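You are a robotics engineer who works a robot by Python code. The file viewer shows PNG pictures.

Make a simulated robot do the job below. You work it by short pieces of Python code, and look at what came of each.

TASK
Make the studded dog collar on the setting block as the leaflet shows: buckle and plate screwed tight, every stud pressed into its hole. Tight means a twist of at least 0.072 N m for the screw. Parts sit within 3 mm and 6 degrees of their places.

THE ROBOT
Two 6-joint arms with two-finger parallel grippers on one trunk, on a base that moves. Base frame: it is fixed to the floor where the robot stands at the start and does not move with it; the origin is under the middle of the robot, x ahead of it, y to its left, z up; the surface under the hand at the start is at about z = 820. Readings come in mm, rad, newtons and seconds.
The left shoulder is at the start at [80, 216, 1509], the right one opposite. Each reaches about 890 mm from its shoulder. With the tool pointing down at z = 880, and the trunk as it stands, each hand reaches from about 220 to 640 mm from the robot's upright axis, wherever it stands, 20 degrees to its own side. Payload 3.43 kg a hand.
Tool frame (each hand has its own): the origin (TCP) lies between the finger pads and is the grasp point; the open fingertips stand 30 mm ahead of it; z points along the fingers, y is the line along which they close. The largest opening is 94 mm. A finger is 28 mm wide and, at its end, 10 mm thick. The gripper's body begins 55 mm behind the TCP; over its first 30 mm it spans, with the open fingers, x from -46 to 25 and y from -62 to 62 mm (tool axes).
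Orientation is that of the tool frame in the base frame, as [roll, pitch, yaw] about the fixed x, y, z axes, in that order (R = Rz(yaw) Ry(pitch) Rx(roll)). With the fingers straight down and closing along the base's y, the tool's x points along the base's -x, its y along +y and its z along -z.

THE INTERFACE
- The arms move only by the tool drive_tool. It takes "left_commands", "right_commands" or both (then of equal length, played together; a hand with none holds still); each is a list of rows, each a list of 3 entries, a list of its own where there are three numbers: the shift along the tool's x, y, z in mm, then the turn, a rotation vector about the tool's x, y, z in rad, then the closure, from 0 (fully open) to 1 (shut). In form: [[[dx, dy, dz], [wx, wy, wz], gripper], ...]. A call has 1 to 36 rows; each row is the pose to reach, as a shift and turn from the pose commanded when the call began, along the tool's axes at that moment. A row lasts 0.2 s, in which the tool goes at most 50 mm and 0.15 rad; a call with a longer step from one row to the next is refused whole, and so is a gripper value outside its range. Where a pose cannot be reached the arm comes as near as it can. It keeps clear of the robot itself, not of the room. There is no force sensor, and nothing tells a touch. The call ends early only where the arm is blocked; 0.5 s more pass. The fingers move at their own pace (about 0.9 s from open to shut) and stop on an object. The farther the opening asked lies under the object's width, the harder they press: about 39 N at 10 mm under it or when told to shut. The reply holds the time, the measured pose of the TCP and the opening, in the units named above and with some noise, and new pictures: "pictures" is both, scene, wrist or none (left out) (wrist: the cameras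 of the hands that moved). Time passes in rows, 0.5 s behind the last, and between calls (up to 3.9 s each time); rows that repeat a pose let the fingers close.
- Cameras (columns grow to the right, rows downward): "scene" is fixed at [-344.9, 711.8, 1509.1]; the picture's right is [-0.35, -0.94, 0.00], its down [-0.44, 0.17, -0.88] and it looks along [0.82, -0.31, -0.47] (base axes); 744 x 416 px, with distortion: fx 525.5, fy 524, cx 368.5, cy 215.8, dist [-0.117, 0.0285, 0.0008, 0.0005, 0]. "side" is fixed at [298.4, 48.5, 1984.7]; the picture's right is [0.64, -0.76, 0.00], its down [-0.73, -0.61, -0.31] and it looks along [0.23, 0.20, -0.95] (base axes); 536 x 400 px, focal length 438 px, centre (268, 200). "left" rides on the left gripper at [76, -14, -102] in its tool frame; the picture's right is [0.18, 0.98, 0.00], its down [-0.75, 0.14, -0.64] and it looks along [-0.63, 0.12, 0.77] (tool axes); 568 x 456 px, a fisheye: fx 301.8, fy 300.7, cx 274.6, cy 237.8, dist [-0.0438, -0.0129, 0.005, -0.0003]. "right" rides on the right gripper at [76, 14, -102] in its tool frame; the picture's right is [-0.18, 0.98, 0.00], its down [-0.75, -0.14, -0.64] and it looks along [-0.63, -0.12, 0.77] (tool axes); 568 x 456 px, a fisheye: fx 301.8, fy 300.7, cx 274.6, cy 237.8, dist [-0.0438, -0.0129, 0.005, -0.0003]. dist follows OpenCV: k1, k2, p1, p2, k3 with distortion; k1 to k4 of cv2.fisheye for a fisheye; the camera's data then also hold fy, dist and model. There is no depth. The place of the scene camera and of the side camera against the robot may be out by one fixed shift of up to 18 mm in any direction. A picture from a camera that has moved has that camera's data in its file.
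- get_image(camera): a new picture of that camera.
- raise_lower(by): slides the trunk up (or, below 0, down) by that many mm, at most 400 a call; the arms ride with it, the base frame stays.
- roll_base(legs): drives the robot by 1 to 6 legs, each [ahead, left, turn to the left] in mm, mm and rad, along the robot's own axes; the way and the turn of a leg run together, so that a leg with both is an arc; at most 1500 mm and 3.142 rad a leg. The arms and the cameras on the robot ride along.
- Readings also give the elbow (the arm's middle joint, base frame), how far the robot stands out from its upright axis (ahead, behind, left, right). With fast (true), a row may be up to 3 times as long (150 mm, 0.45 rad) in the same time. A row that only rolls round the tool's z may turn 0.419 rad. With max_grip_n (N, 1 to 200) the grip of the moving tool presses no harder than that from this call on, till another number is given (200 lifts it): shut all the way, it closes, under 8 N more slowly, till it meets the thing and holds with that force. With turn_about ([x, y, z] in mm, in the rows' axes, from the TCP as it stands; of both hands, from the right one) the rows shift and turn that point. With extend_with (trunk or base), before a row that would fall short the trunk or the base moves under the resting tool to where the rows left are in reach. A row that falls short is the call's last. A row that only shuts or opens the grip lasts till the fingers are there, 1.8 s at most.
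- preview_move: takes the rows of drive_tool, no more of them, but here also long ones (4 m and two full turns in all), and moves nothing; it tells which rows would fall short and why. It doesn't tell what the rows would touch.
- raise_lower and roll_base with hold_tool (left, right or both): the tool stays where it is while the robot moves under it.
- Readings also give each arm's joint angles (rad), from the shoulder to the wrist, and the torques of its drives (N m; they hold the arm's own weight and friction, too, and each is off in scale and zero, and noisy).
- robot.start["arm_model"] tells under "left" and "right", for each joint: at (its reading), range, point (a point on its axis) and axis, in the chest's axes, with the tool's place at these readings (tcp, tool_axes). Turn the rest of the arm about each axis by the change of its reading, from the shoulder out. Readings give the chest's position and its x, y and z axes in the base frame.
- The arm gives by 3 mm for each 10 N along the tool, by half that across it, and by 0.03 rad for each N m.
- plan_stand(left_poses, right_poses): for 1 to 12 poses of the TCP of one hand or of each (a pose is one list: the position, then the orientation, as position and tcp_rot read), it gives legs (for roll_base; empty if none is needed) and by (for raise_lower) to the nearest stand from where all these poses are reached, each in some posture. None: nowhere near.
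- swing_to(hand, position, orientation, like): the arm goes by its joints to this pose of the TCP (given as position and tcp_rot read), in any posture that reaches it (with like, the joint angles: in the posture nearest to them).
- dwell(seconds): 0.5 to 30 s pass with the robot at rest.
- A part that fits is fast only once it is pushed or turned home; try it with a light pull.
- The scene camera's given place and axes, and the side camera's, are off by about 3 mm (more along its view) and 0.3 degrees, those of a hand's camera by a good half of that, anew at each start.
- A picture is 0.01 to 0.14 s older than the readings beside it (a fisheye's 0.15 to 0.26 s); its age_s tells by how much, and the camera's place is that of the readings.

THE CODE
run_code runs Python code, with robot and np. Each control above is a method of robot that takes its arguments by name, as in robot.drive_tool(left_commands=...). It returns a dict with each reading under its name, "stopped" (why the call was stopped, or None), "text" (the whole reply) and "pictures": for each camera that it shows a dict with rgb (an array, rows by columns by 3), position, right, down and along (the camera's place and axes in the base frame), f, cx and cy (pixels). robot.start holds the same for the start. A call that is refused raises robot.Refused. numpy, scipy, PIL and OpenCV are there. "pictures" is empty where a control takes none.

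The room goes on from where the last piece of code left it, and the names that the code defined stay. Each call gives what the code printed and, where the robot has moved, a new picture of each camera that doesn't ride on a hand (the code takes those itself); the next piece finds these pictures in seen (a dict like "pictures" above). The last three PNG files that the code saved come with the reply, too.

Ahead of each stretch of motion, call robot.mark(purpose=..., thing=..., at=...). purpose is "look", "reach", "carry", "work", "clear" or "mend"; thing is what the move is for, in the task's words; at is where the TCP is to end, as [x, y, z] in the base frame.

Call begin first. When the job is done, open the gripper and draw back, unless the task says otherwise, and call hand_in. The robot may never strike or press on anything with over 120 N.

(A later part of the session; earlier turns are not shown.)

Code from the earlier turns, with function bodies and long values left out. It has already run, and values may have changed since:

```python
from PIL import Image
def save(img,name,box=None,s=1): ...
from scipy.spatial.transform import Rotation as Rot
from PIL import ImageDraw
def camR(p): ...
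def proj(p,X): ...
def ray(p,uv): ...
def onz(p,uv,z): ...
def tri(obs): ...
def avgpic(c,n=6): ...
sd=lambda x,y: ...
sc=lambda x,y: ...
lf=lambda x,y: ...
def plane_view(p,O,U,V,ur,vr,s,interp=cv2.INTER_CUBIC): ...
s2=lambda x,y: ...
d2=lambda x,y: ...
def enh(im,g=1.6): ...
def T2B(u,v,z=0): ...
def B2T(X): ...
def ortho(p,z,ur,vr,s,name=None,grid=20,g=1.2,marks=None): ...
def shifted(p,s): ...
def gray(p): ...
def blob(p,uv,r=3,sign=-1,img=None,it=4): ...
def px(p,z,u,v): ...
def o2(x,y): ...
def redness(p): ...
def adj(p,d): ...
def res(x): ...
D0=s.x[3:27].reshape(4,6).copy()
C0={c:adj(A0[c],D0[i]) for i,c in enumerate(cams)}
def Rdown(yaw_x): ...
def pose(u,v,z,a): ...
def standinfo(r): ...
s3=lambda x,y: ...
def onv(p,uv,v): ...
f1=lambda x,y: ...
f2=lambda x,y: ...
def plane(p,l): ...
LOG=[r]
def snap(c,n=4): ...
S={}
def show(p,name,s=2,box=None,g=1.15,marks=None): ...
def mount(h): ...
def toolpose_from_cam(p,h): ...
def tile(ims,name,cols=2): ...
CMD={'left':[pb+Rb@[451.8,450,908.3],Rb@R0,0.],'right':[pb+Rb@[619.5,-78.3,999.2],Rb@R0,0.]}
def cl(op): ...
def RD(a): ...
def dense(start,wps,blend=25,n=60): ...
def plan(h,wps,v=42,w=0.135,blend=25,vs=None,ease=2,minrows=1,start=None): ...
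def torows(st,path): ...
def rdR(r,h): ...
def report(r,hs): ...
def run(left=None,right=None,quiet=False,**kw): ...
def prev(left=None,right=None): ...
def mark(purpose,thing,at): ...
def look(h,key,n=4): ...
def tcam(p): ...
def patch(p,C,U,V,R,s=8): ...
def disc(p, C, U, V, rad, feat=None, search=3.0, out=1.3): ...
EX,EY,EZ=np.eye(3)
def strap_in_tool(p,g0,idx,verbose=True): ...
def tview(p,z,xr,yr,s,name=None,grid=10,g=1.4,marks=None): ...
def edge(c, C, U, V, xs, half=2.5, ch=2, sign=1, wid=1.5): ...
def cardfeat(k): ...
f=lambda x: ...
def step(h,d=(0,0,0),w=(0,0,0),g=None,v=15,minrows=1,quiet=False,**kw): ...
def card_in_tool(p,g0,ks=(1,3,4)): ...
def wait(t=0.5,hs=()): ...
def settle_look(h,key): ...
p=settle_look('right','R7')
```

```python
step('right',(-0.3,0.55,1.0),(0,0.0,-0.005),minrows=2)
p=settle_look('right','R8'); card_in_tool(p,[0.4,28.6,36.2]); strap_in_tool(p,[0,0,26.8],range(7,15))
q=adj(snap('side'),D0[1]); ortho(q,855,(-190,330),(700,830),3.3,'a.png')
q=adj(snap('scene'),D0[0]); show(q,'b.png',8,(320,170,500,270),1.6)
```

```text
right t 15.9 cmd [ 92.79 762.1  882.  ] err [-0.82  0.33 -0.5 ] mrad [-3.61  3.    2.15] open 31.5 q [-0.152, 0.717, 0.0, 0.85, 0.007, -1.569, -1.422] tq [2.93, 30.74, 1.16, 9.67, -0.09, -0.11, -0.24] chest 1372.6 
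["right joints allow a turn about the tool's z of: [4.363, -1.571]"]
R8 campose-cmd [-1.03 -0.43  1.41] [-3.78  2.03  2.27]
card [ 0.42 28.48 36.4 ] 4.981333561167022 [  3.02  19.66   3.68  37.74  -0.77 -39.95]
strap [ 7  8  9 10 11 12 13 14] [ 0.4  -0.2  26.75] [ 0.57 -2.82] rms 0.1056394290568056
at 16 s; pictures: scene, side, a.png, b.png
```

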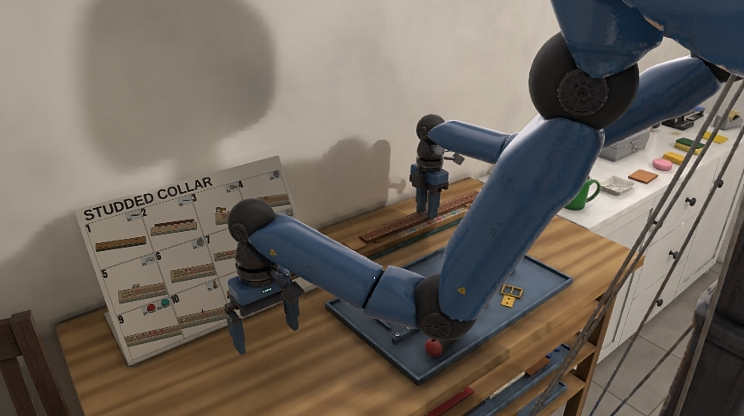

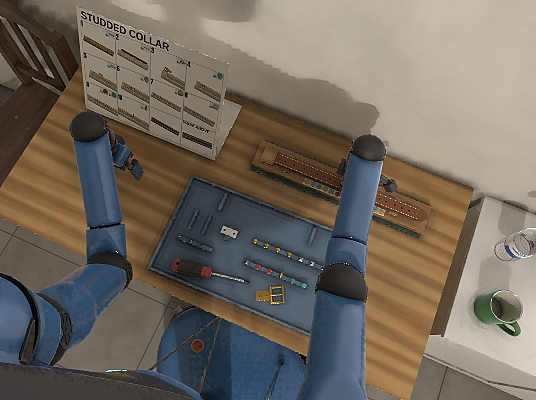

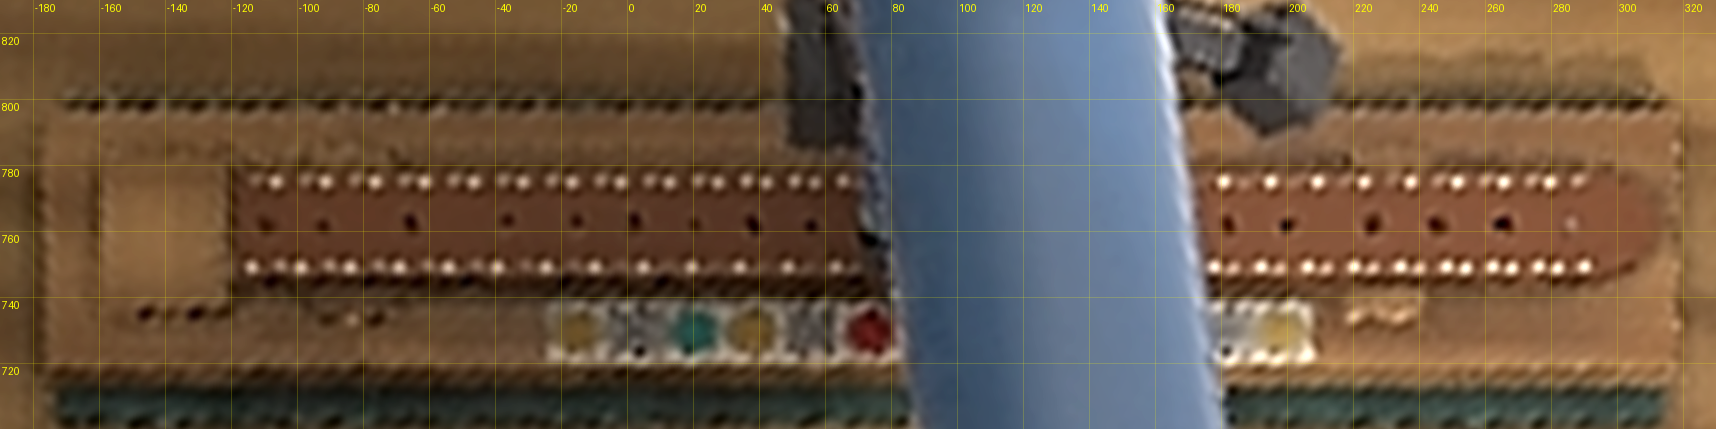

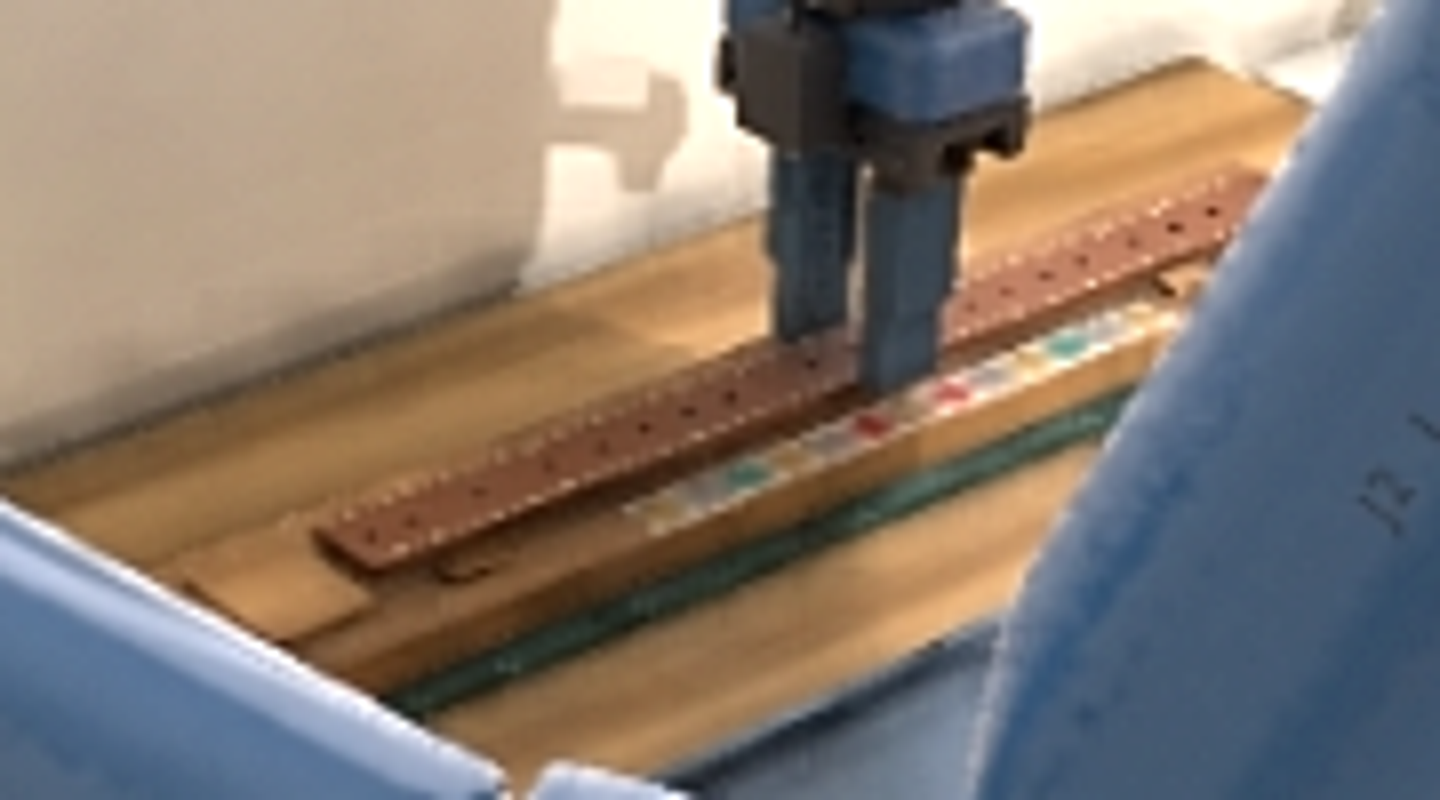

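```python
step('right',(0,-0.15,6.3),(0,0.0,0.0),v=3)
p=settle_look('right','R9'); card_in_tool(p,[0.4,28.6,31]); strap_in_tool(p,[0,0,26.8],range(7,15))
q=adj(snap('side'),D0[1]); ortho(q,850,(-190,330),(700,830),3.3,'a.png')
q=adj(snap('scene'),D0[0]); show(q,'b.png',8,(320,170,500,270),1.6)
tview(p,26.8,(-90,100),(-60,60),8,'c.png')
```

```text
right t 17.2 cmd [ 92.77 762.25 875.7 ] err [-0.77  0.28  2.1 ] mrad [-1.61  5.    2.14] open 31.5 q [-0.15, 0.721, 0.0, 0.833, 0.009, -1.555, -1.424] tq [2.37, 25.33, 0.73, 7.33, 0.41, 0.19, -0.27] chest 1373.9 
["right joints allow a turn about the tool's z of: [4.363, -1.571]"]
R9 campose-cmd [-0.77  0.4   3.01] [-2.9   4.55  3.64]
card [-0.09 28.04 32.69] 9.214225676225455 [  2.74  19.51   3.54  37.51  -0.97 -39.82]
strap [ 7  8  9 10 11 12 13 14] [ 0.38 -0.2  26.79] [ 0.25 -0.02] rms 0.0898051558343272
at 18 s; pictures: scene, side, a.png, b.png, c.png
```

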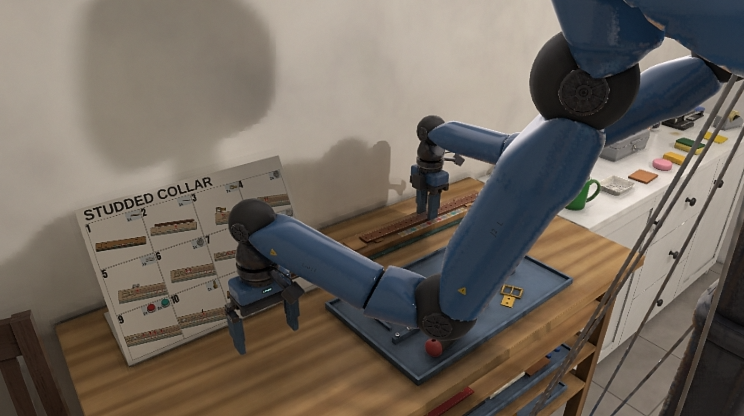

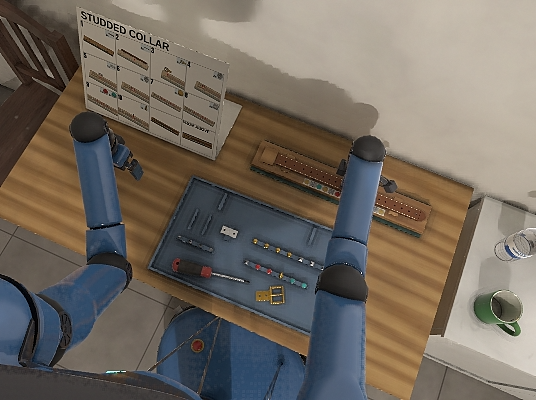

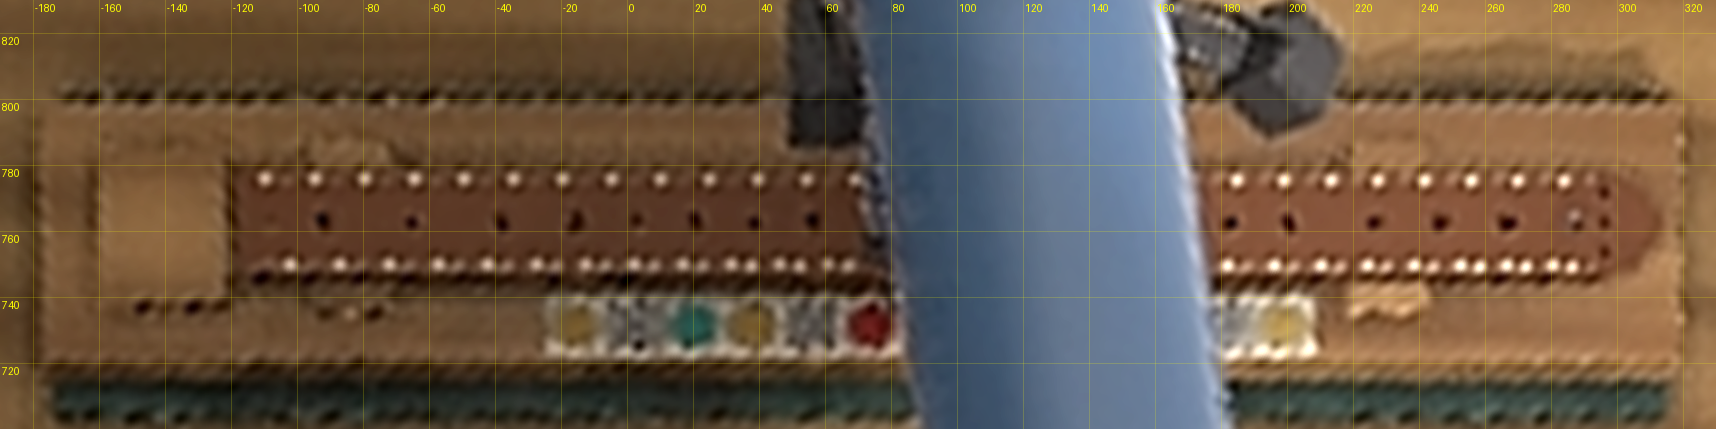

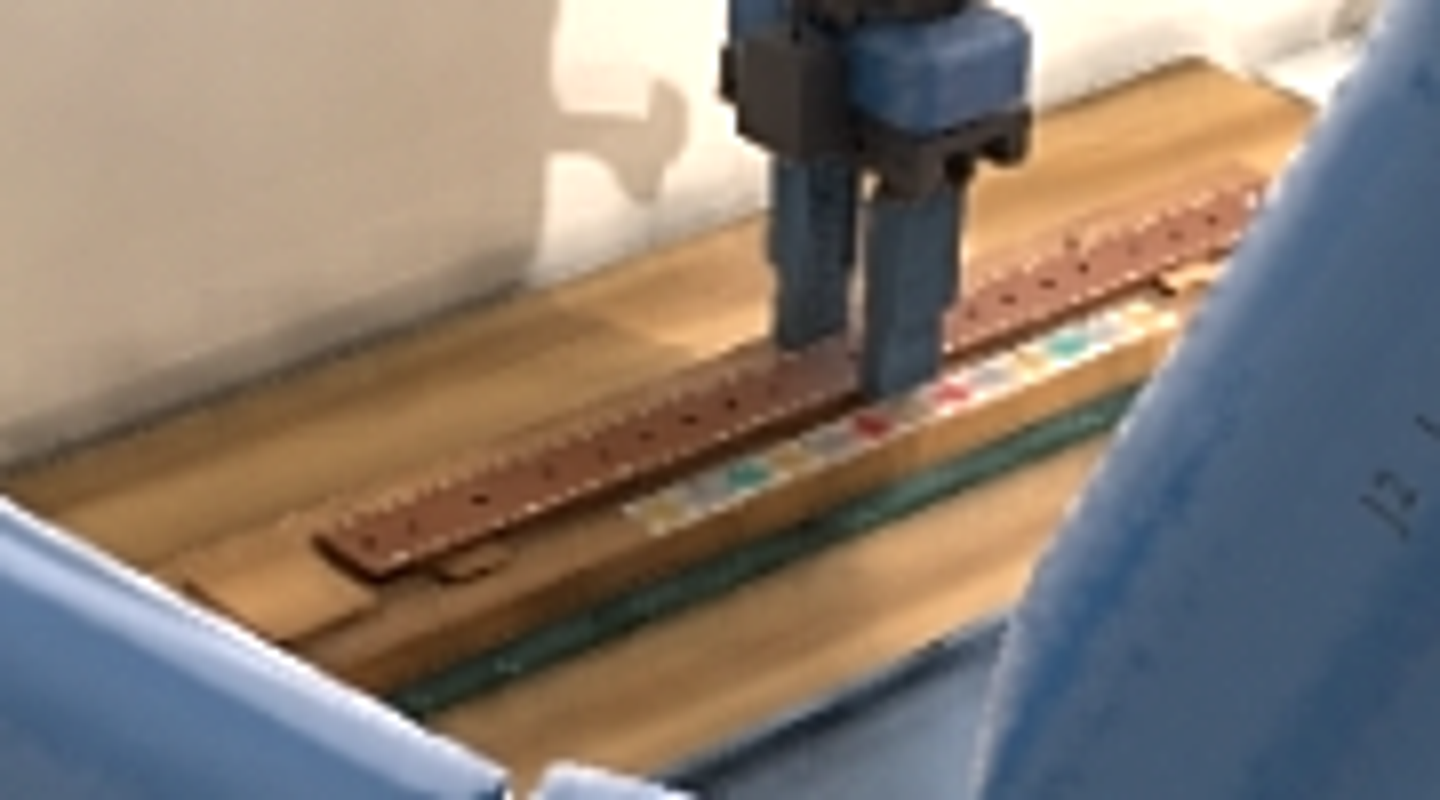

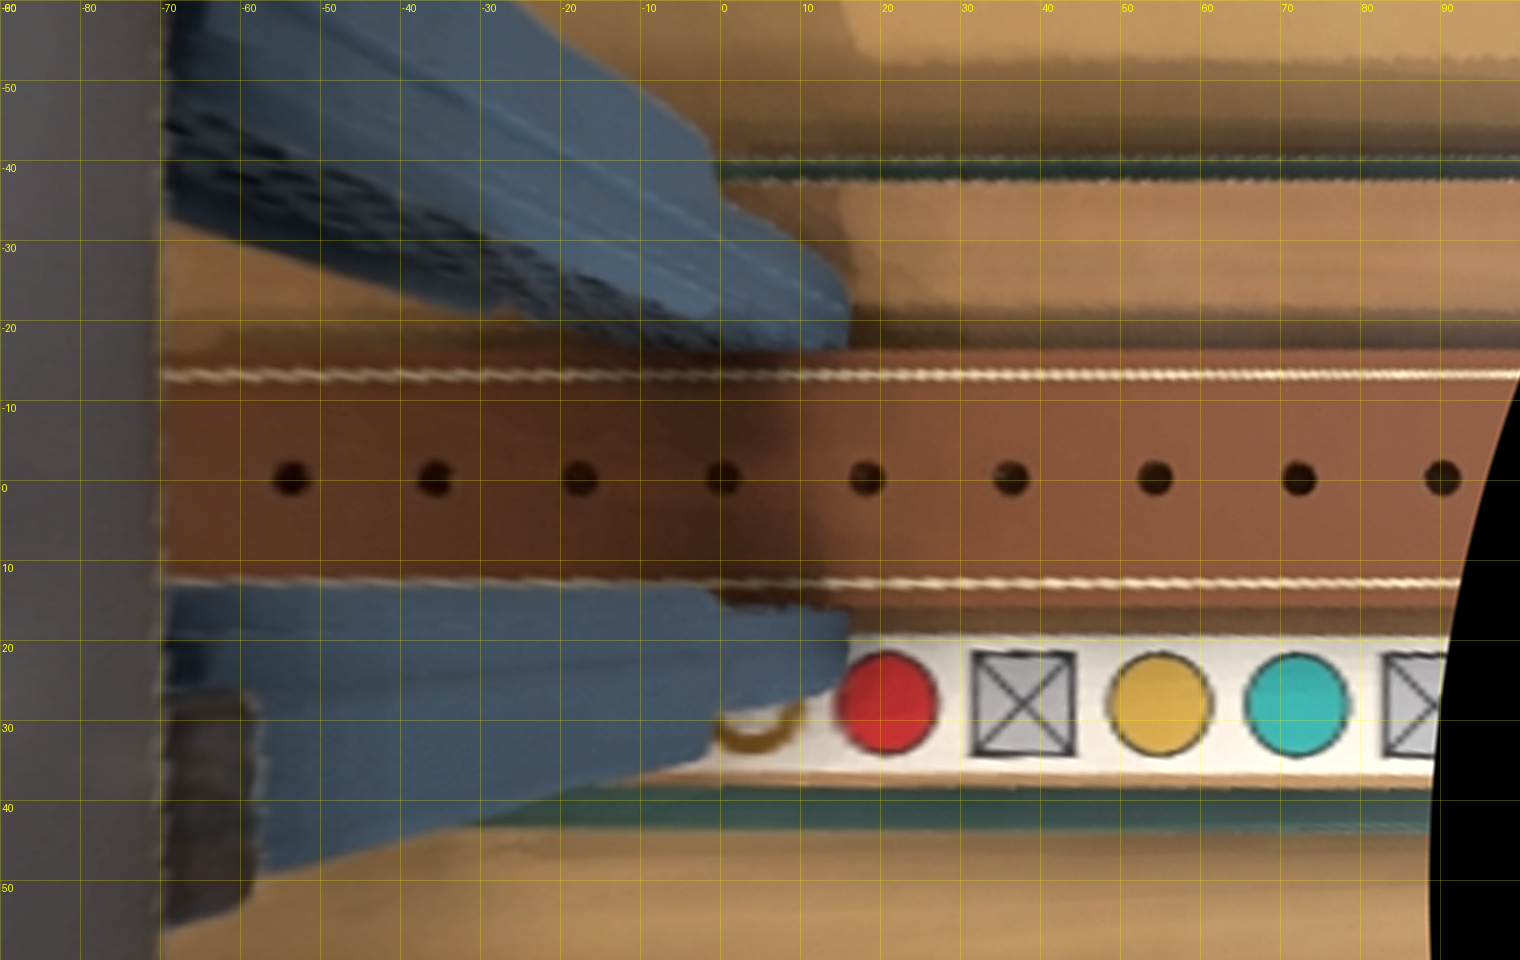

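```python
mark('work','strap',T2B(92.5,762.8,875.5))
p0,Rc,g=CMD['right']
pth=[[p0+Rc@[-0.1,-0.1,-1.5],Rc,g],[p0+Rc@[-0.2,-0.4,-2.3],Rc,g],[p0+Rc@[-0.2,-0.6,-2.0],Rc@Rot.from_rotvec([0,0,.001]).as_matrix(),g]]
R1=pth[-1][1]
pth+=[[p0+Rc@[-0.2,-0.6,z],R1,g] for z in(-1.2,-.4,.2)]
run(right=pth)
p=settle_look('right','R10'); card_in_tool(p,[0.4,28.6,31]); strap_in_tool(p,[0,0,26.8],range(7,15))
q=adj(snap('scene'),D0[0]); show(q,'b.png',8,(320,170,500,270),1.6)
```

```text
right t 19.0 cmd [ 92.57 762.85 875.5 ] err [-1.02 -0.09  2.3 ] mrad [-4.6   3.    3.15] open 31.5 q [-0.152, 0.728, 0.0, 0.819, 0.009, -1.552, -1.424] tq [0.97, 25.21, 1.04, 7.44, 0.51, 0.56, -0.27] chest 1373.8 
["right joints allow a turn about the tool's z of: [4.363, -1.571]"]
R10 campose-cmd [-0.11 -0.79  3.13] [-3.84  3.65  4.29]
card [ 0.39 28.25 32.87] 7.990812529775304 [  2.61  19.64   3.79  37.62  -0.62 -39.86]
strap [ 7  8  9 10 11 12 13 14] [ 0.39 -0.2  26.77] [ 0.45 -0.08] rms 0.10549782860073928
at 20 s; pictures: scene, side, b.png
```

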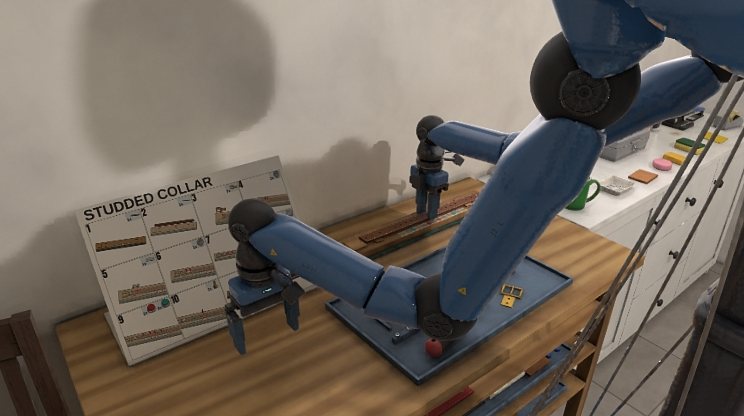

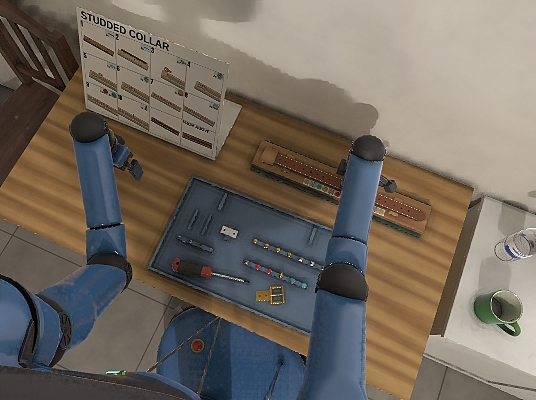

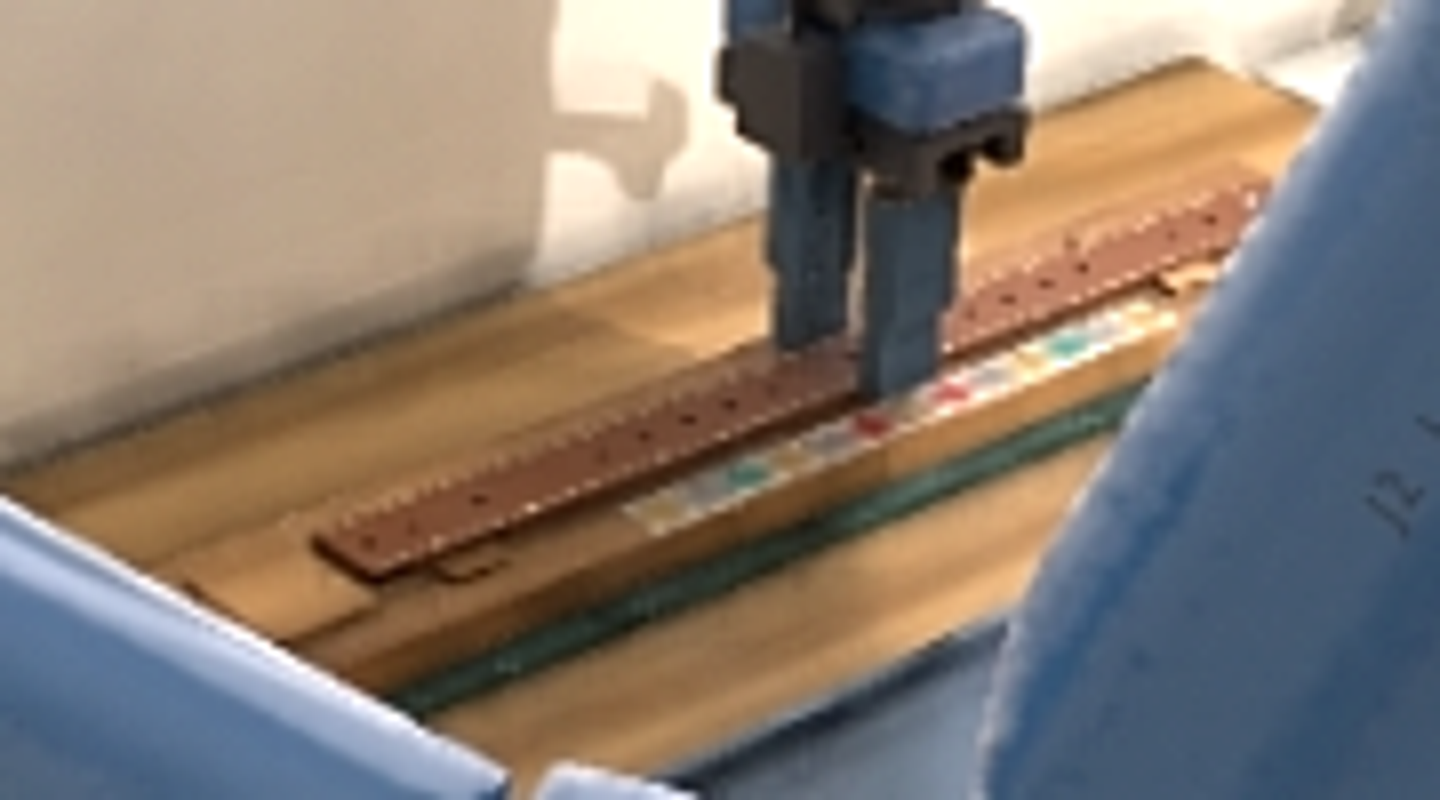

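```python
step('right',(0,0,-2.0),minrows=1,quiet=True)
run(right=[[CMD['right'][0],CMD['right'][1],cl(38)]])
p=settle_look('right','R11'); card_in_tool(p,[0.4,28.6,33]); strap_in_tool(p,[0,0,28],range(7,15))
def stitches(p,z,y0=-0.2):
    c=tcam(p);o=[]
    for y,xs in[(y0-13,np.arange(-50,88,4.)),(y0+13,np.arange(0,88,4.))]:
        e=edge(c,[0,y,z],EX,EY,xs,half=2,ch=1,sign=0,wid=2); k=np.polyfit(e[:,0],e[:,1]+y,1); o+=[k[0]*1000,k[1]]
    print('stitch',np.array(o))
stitches(S['R4'],26.8);stitches(S['R10'],26.8);stitches(p,28)
q=adj(snap('scene'),D0[0]); show(q,'b.png',8,(320,170,500,270),1.6)
tview(p,33,(-90,100),(-60,60),8,'c.png')
```

```text
["right joints allow a turn about the tool's z of: [4.363, -1.571]"]
right t 21.2 cmd [ 92.58 762.85 877.5 ] err [-2.16 -0.37 -0.2 ] mrad [-2.6   1.    2.14] open 38.7 q [-0.154, 0.716, 0.0, 0.84, 0.005, -1.557, -1.417] tq [3.56, 29.6, 0.52, 9.29, -0.04, -0.1, -0.3] chest 1373.8 
["right joints allow a turn about the tool's z of: [4.363, -1.571]"]
R11 campose-cmd [-1.74 -3.07  1.26] [-3.97  0.23  0.78]
card [ 1.4  27.39 31.11] 1.865323138414562 [  0.    18.57   0.46  36.56  -3.27 -40.72]
strap [ 7  8  9 10 11 12 13 14] [ 0.74 -0.91 27.6 ] [ 0.34 -7.65] rms 0.06230243478283996
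stitch [ -1.14 -13.29  -0.5   12.76]
stitch [ -0.65 -13.18  -0.56  12.88]
stitch [ -2.1  -13.98  -0.35  12.2 ]
at 22 s; pictures: scene, side, b.png, c.png
```

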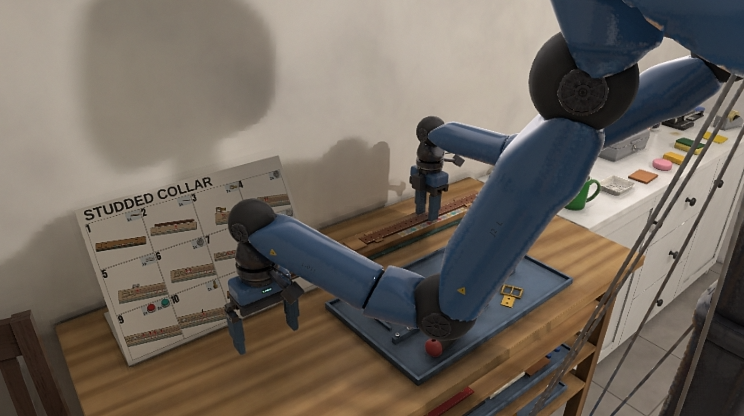

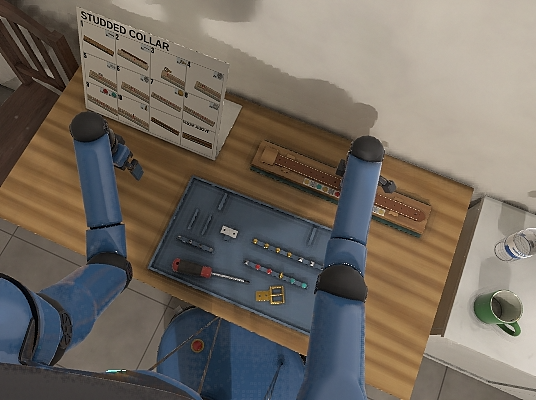

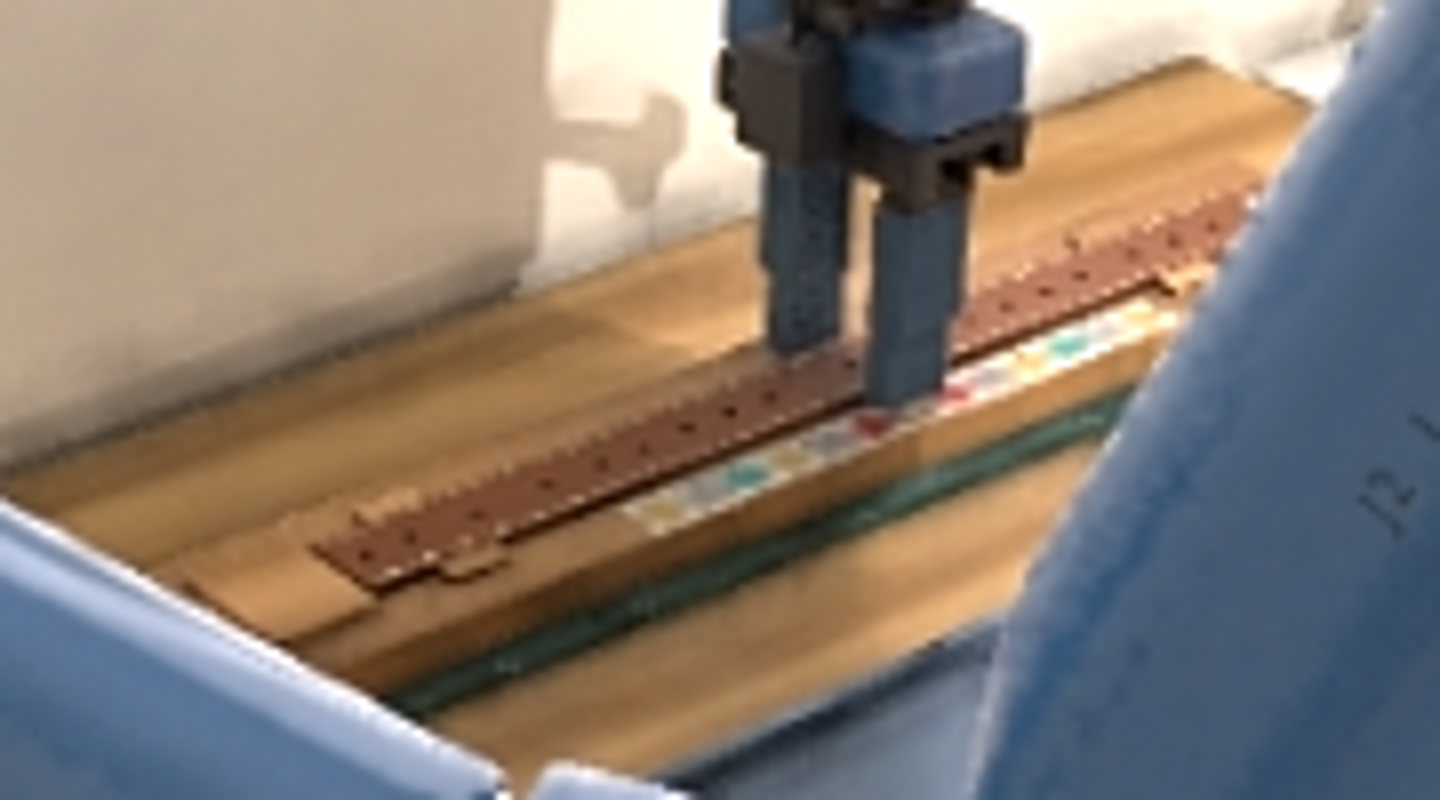

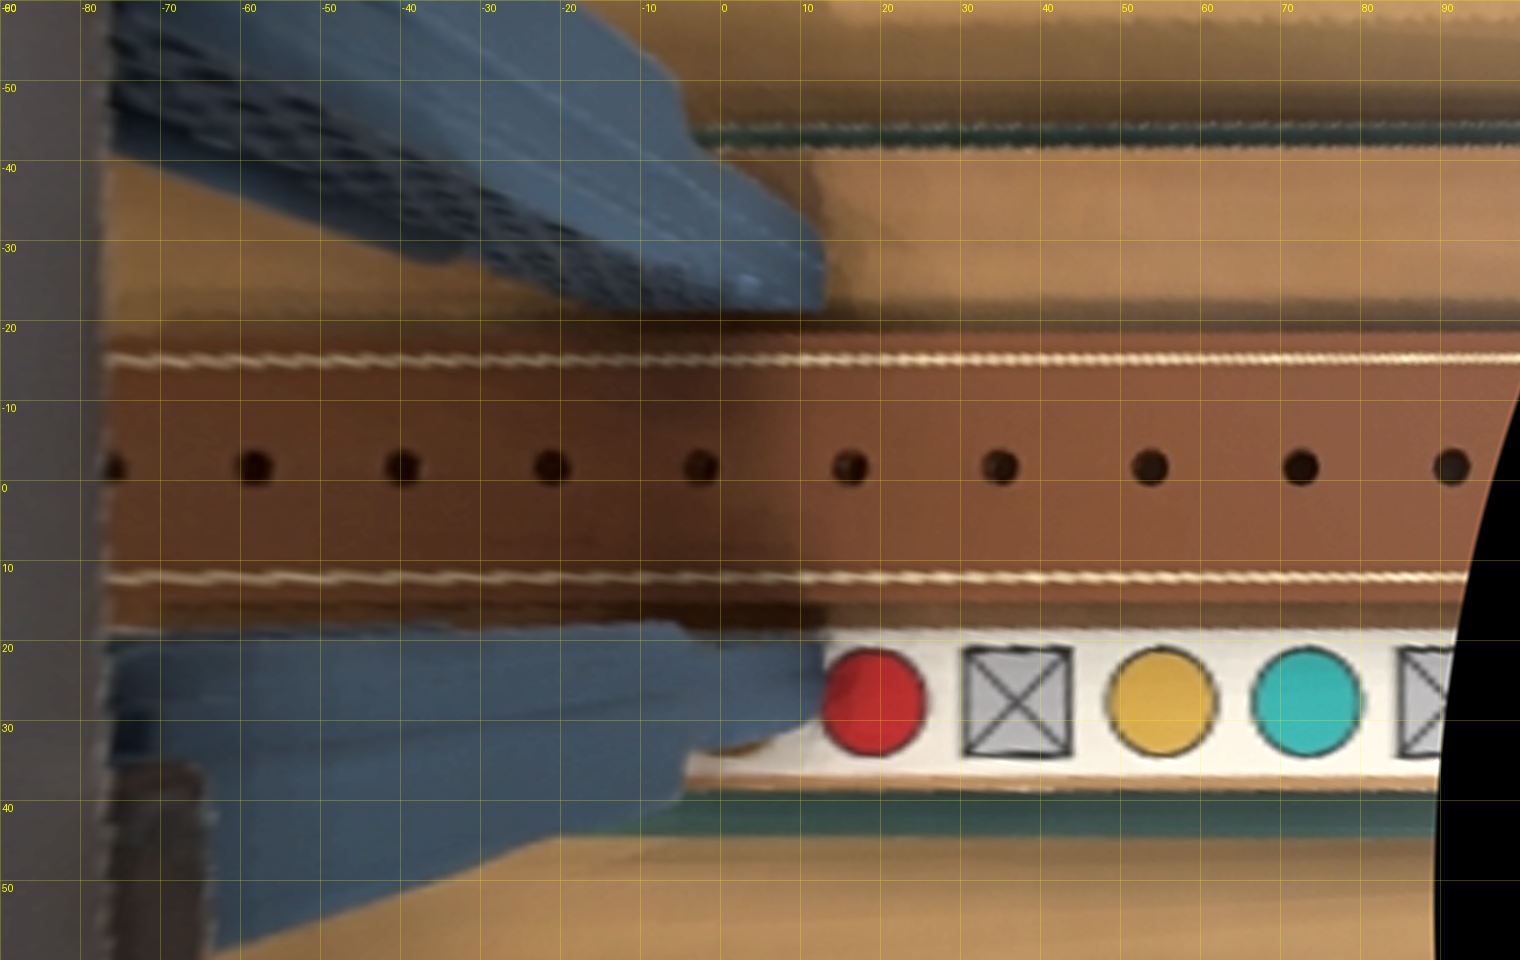

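```python
def sview(c,O,U,V,ur,vr,s,name=None,grid=10,g=1.6):
    I=Image.fromarray(enh(plane_view(c,O,U,V,ur,vr,s),g)); d=ImageDraw.Draw(I,'RGBA')
    for u in np.arange(np.ceil(ur[0]/grid)*grid,ur[1],grid):
        x=(u-ur[0])*s; d.line([x,0,x,I.height],fill=(255,255,0,70)); d.text((x+2,2),'%g'%u,fill=(255,255,0,255))
    for v in np.arange(np.ceil(vr[0]/grid)*grid,vr[1],grid):
        y=(vr[1]-v)*s; d.line([0,y,I.width,y],fill=(255,255,0,70)); d.text((2,y+2),'%g'%v,fill=(255,255,0,255))
    if name: I.save(name)
    return I
tile([sview(tcam(S[k]),[14,0,0],EY,-EZ,(-90,90),(-40,60),8) for k in['L2','R2']],'a.png',1)
tile([ortho(C0['left'],z,(-110,110),(370,500),6,grid=10) for z in(829.5,)]+[ortho(C0['side'],829.5,(-110,110),(370,500),6,grid=10)],'b.png',1)
```

```text
at 22 s; pictures: a.png, b.png
```

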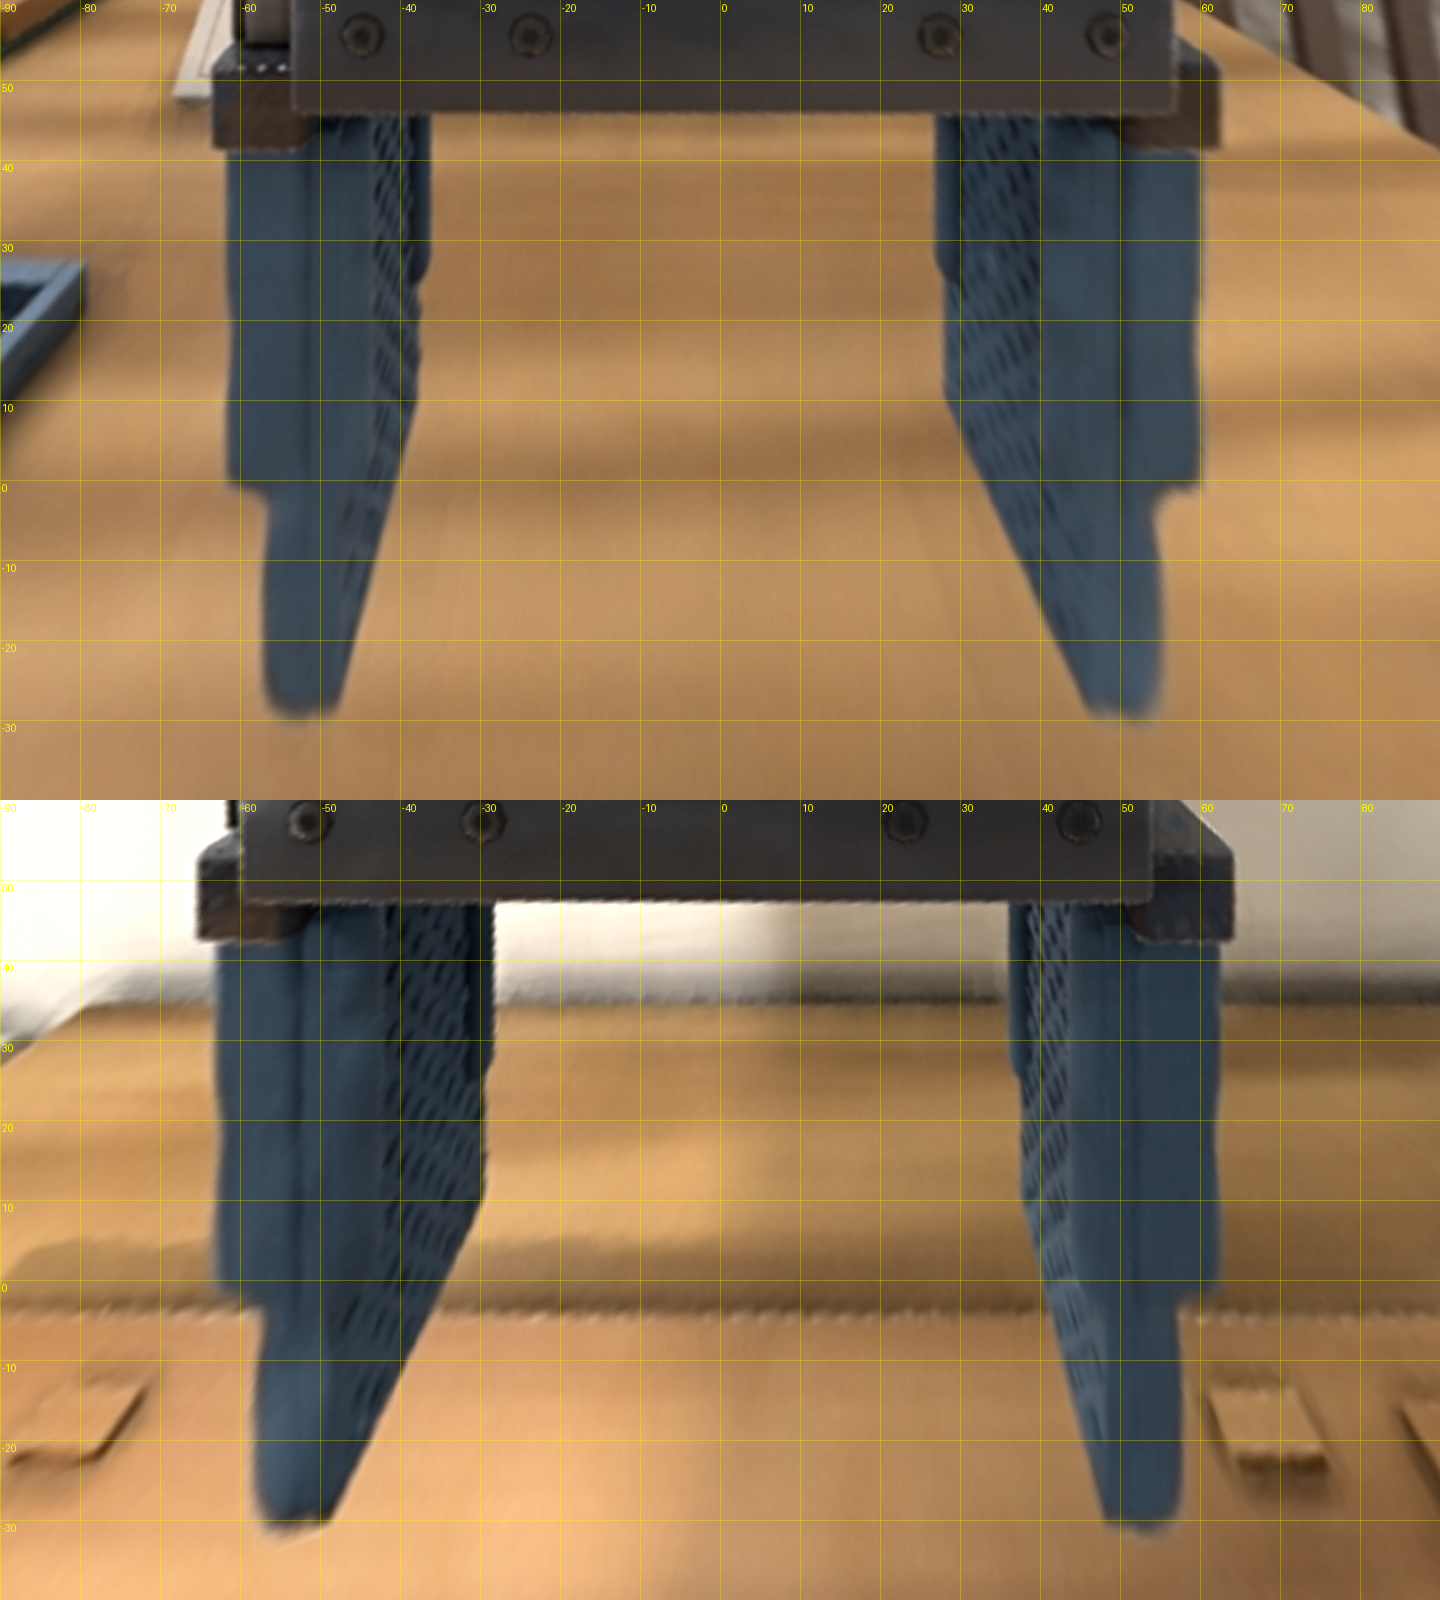

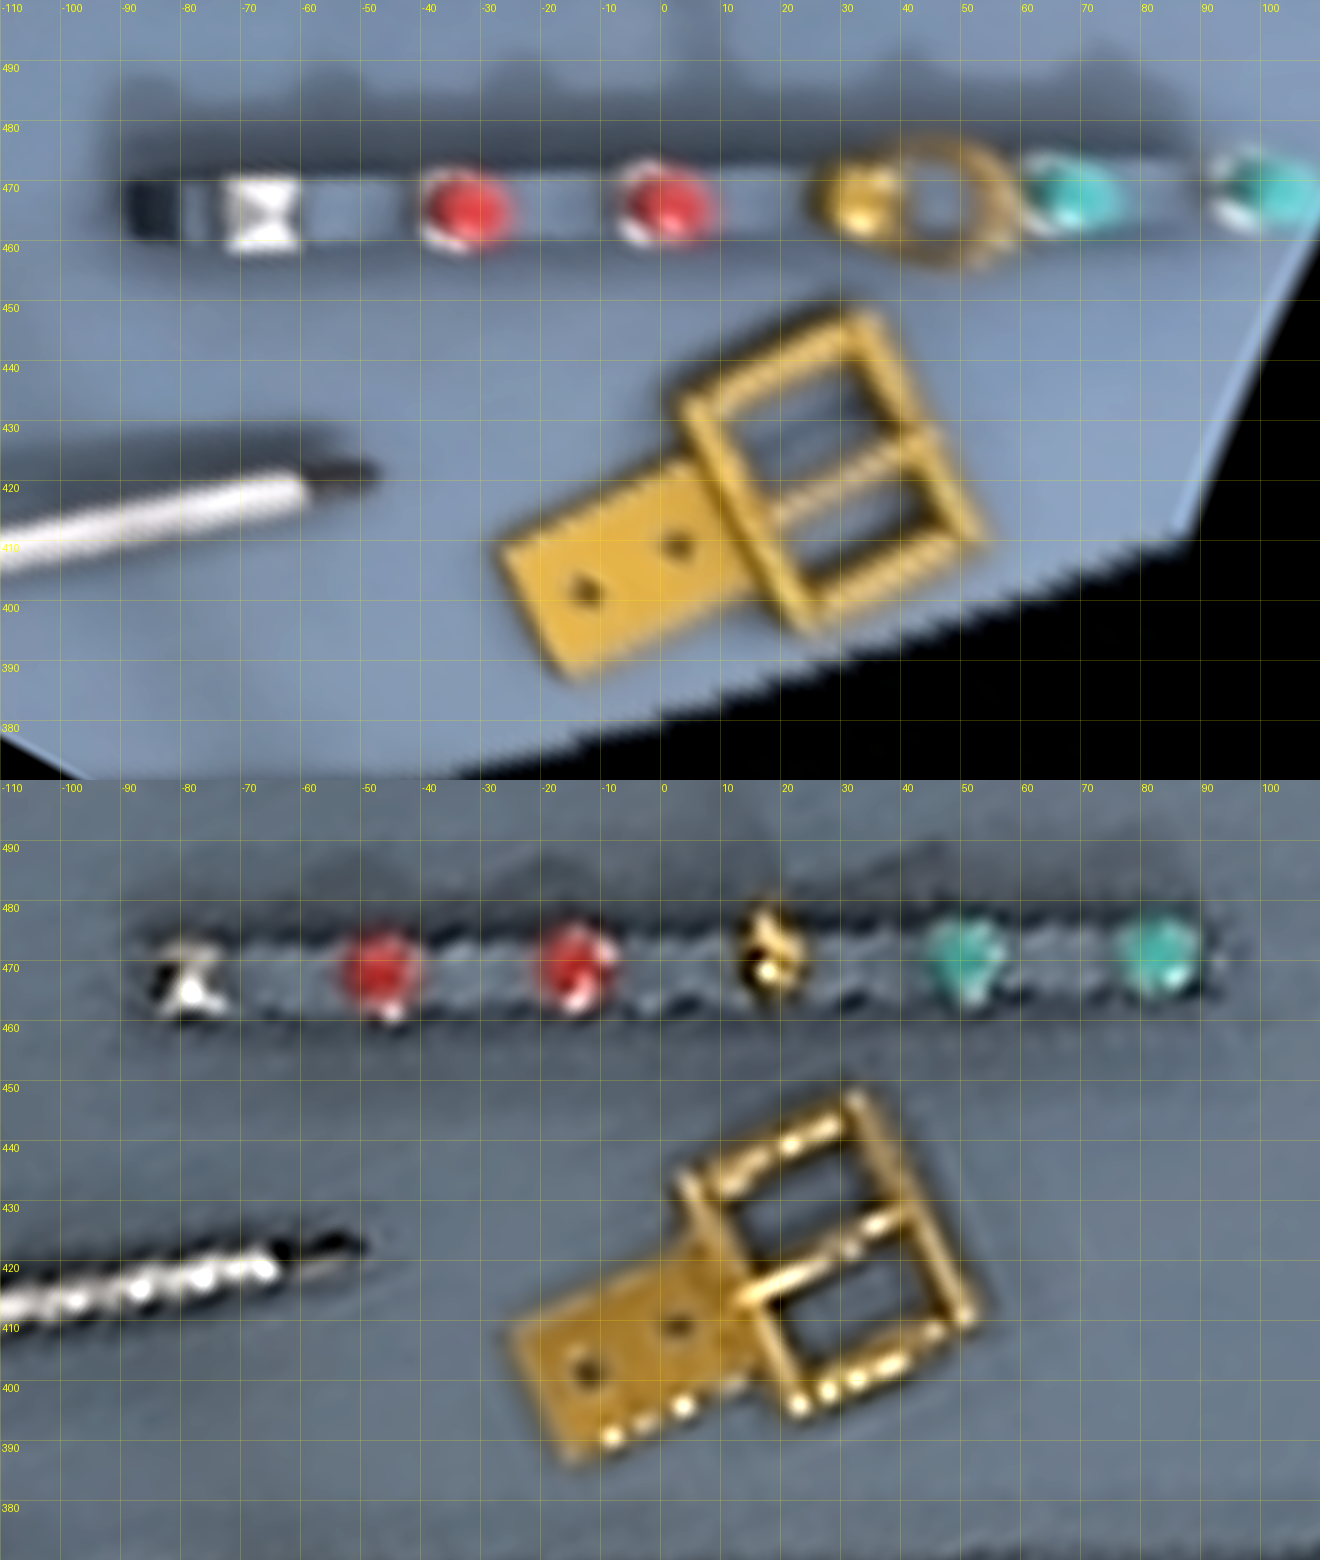

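```python
mark('clear','strap',T2B(230,700,960))
pr=plan('right',[(T2B(92.6,762.8,925),None,cl(40)),(T2B(230,700,960),RD(-90),cl(60))],blend=30)
prev(right=pr)
run(right=pr)
mark('reach','buckle',T2B(16.2,415.8,857))
pl=plan('left',[(T2B(-300,440,902),RD(250),cl(75)),(T2B(16.2,415.8,902),RD(207.3),cl(54)),(T2B(16.2,415.8,882),RD(207.3),cl(54))],blend=[120,15])
prev(left=pl)
```

```text
preview 15 rows: every row is in reach
right t 25.2 cmd [230. 700. 960.] err [-0.41  0.89 -0.5 ] mrad [-0.99 -4.59  4.12] open 59.0 q [0.093, 0.513, 0.0, 1.456, -0.003, -1.97, -0.098] tq [4.18, 25.54, 0.77, 9.13, 0.08, -0.05, -0.21] chest 1373.8 
["right joints allow a turn about the tool's z of: [2.967, -2.793]"]
preview 15 rows: every row is in reach
at 25 s; pictures: scene, side
```

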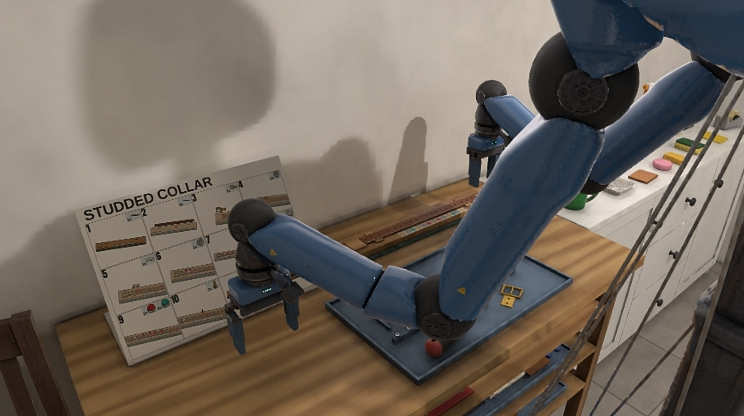

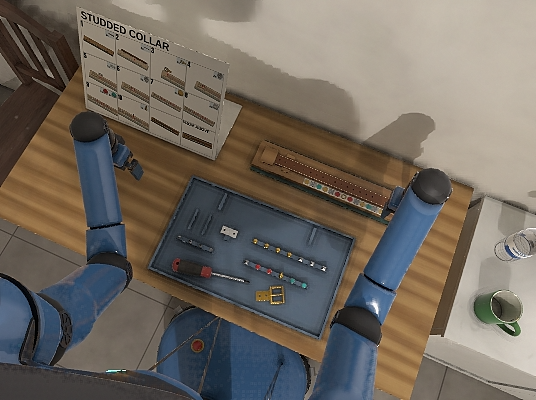

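```python
p=look('right','R12'); show(p,'c.png',2.5)
run(left=pl)
p=settle_look('left','L3'); show(p,'a.png',2.5); tview(p,53,(-70,90),(-70,70),9,'b.png')
```

```text
R12 campose-cmd [-0.96  0.1   0.08] [-2.23 -3.86  2.75]
left t 29.0 cmd [ 16.2 415.8 882. ] err [-1.15  1.16 -2.4 ] mrad [-3.19 -1.64 -2.74] open 54.2 q [-0.853, 0.009, 0.0, 1.911, 0.003, -1.92, -0.239] tq [-0.76, 8.03, 0.18, 3.92, 0.24, 0.16, -0.05] chest 1373.8 
["left joints allow a turn about the tool's z of: [2.618, -3.142]"]
L3 campose-cmd [-1.    1.74 -0.23] [-3.72 -2.3  -1.49]
at 30 s; pictures: scene, side, c.png, a.png, b.png
```

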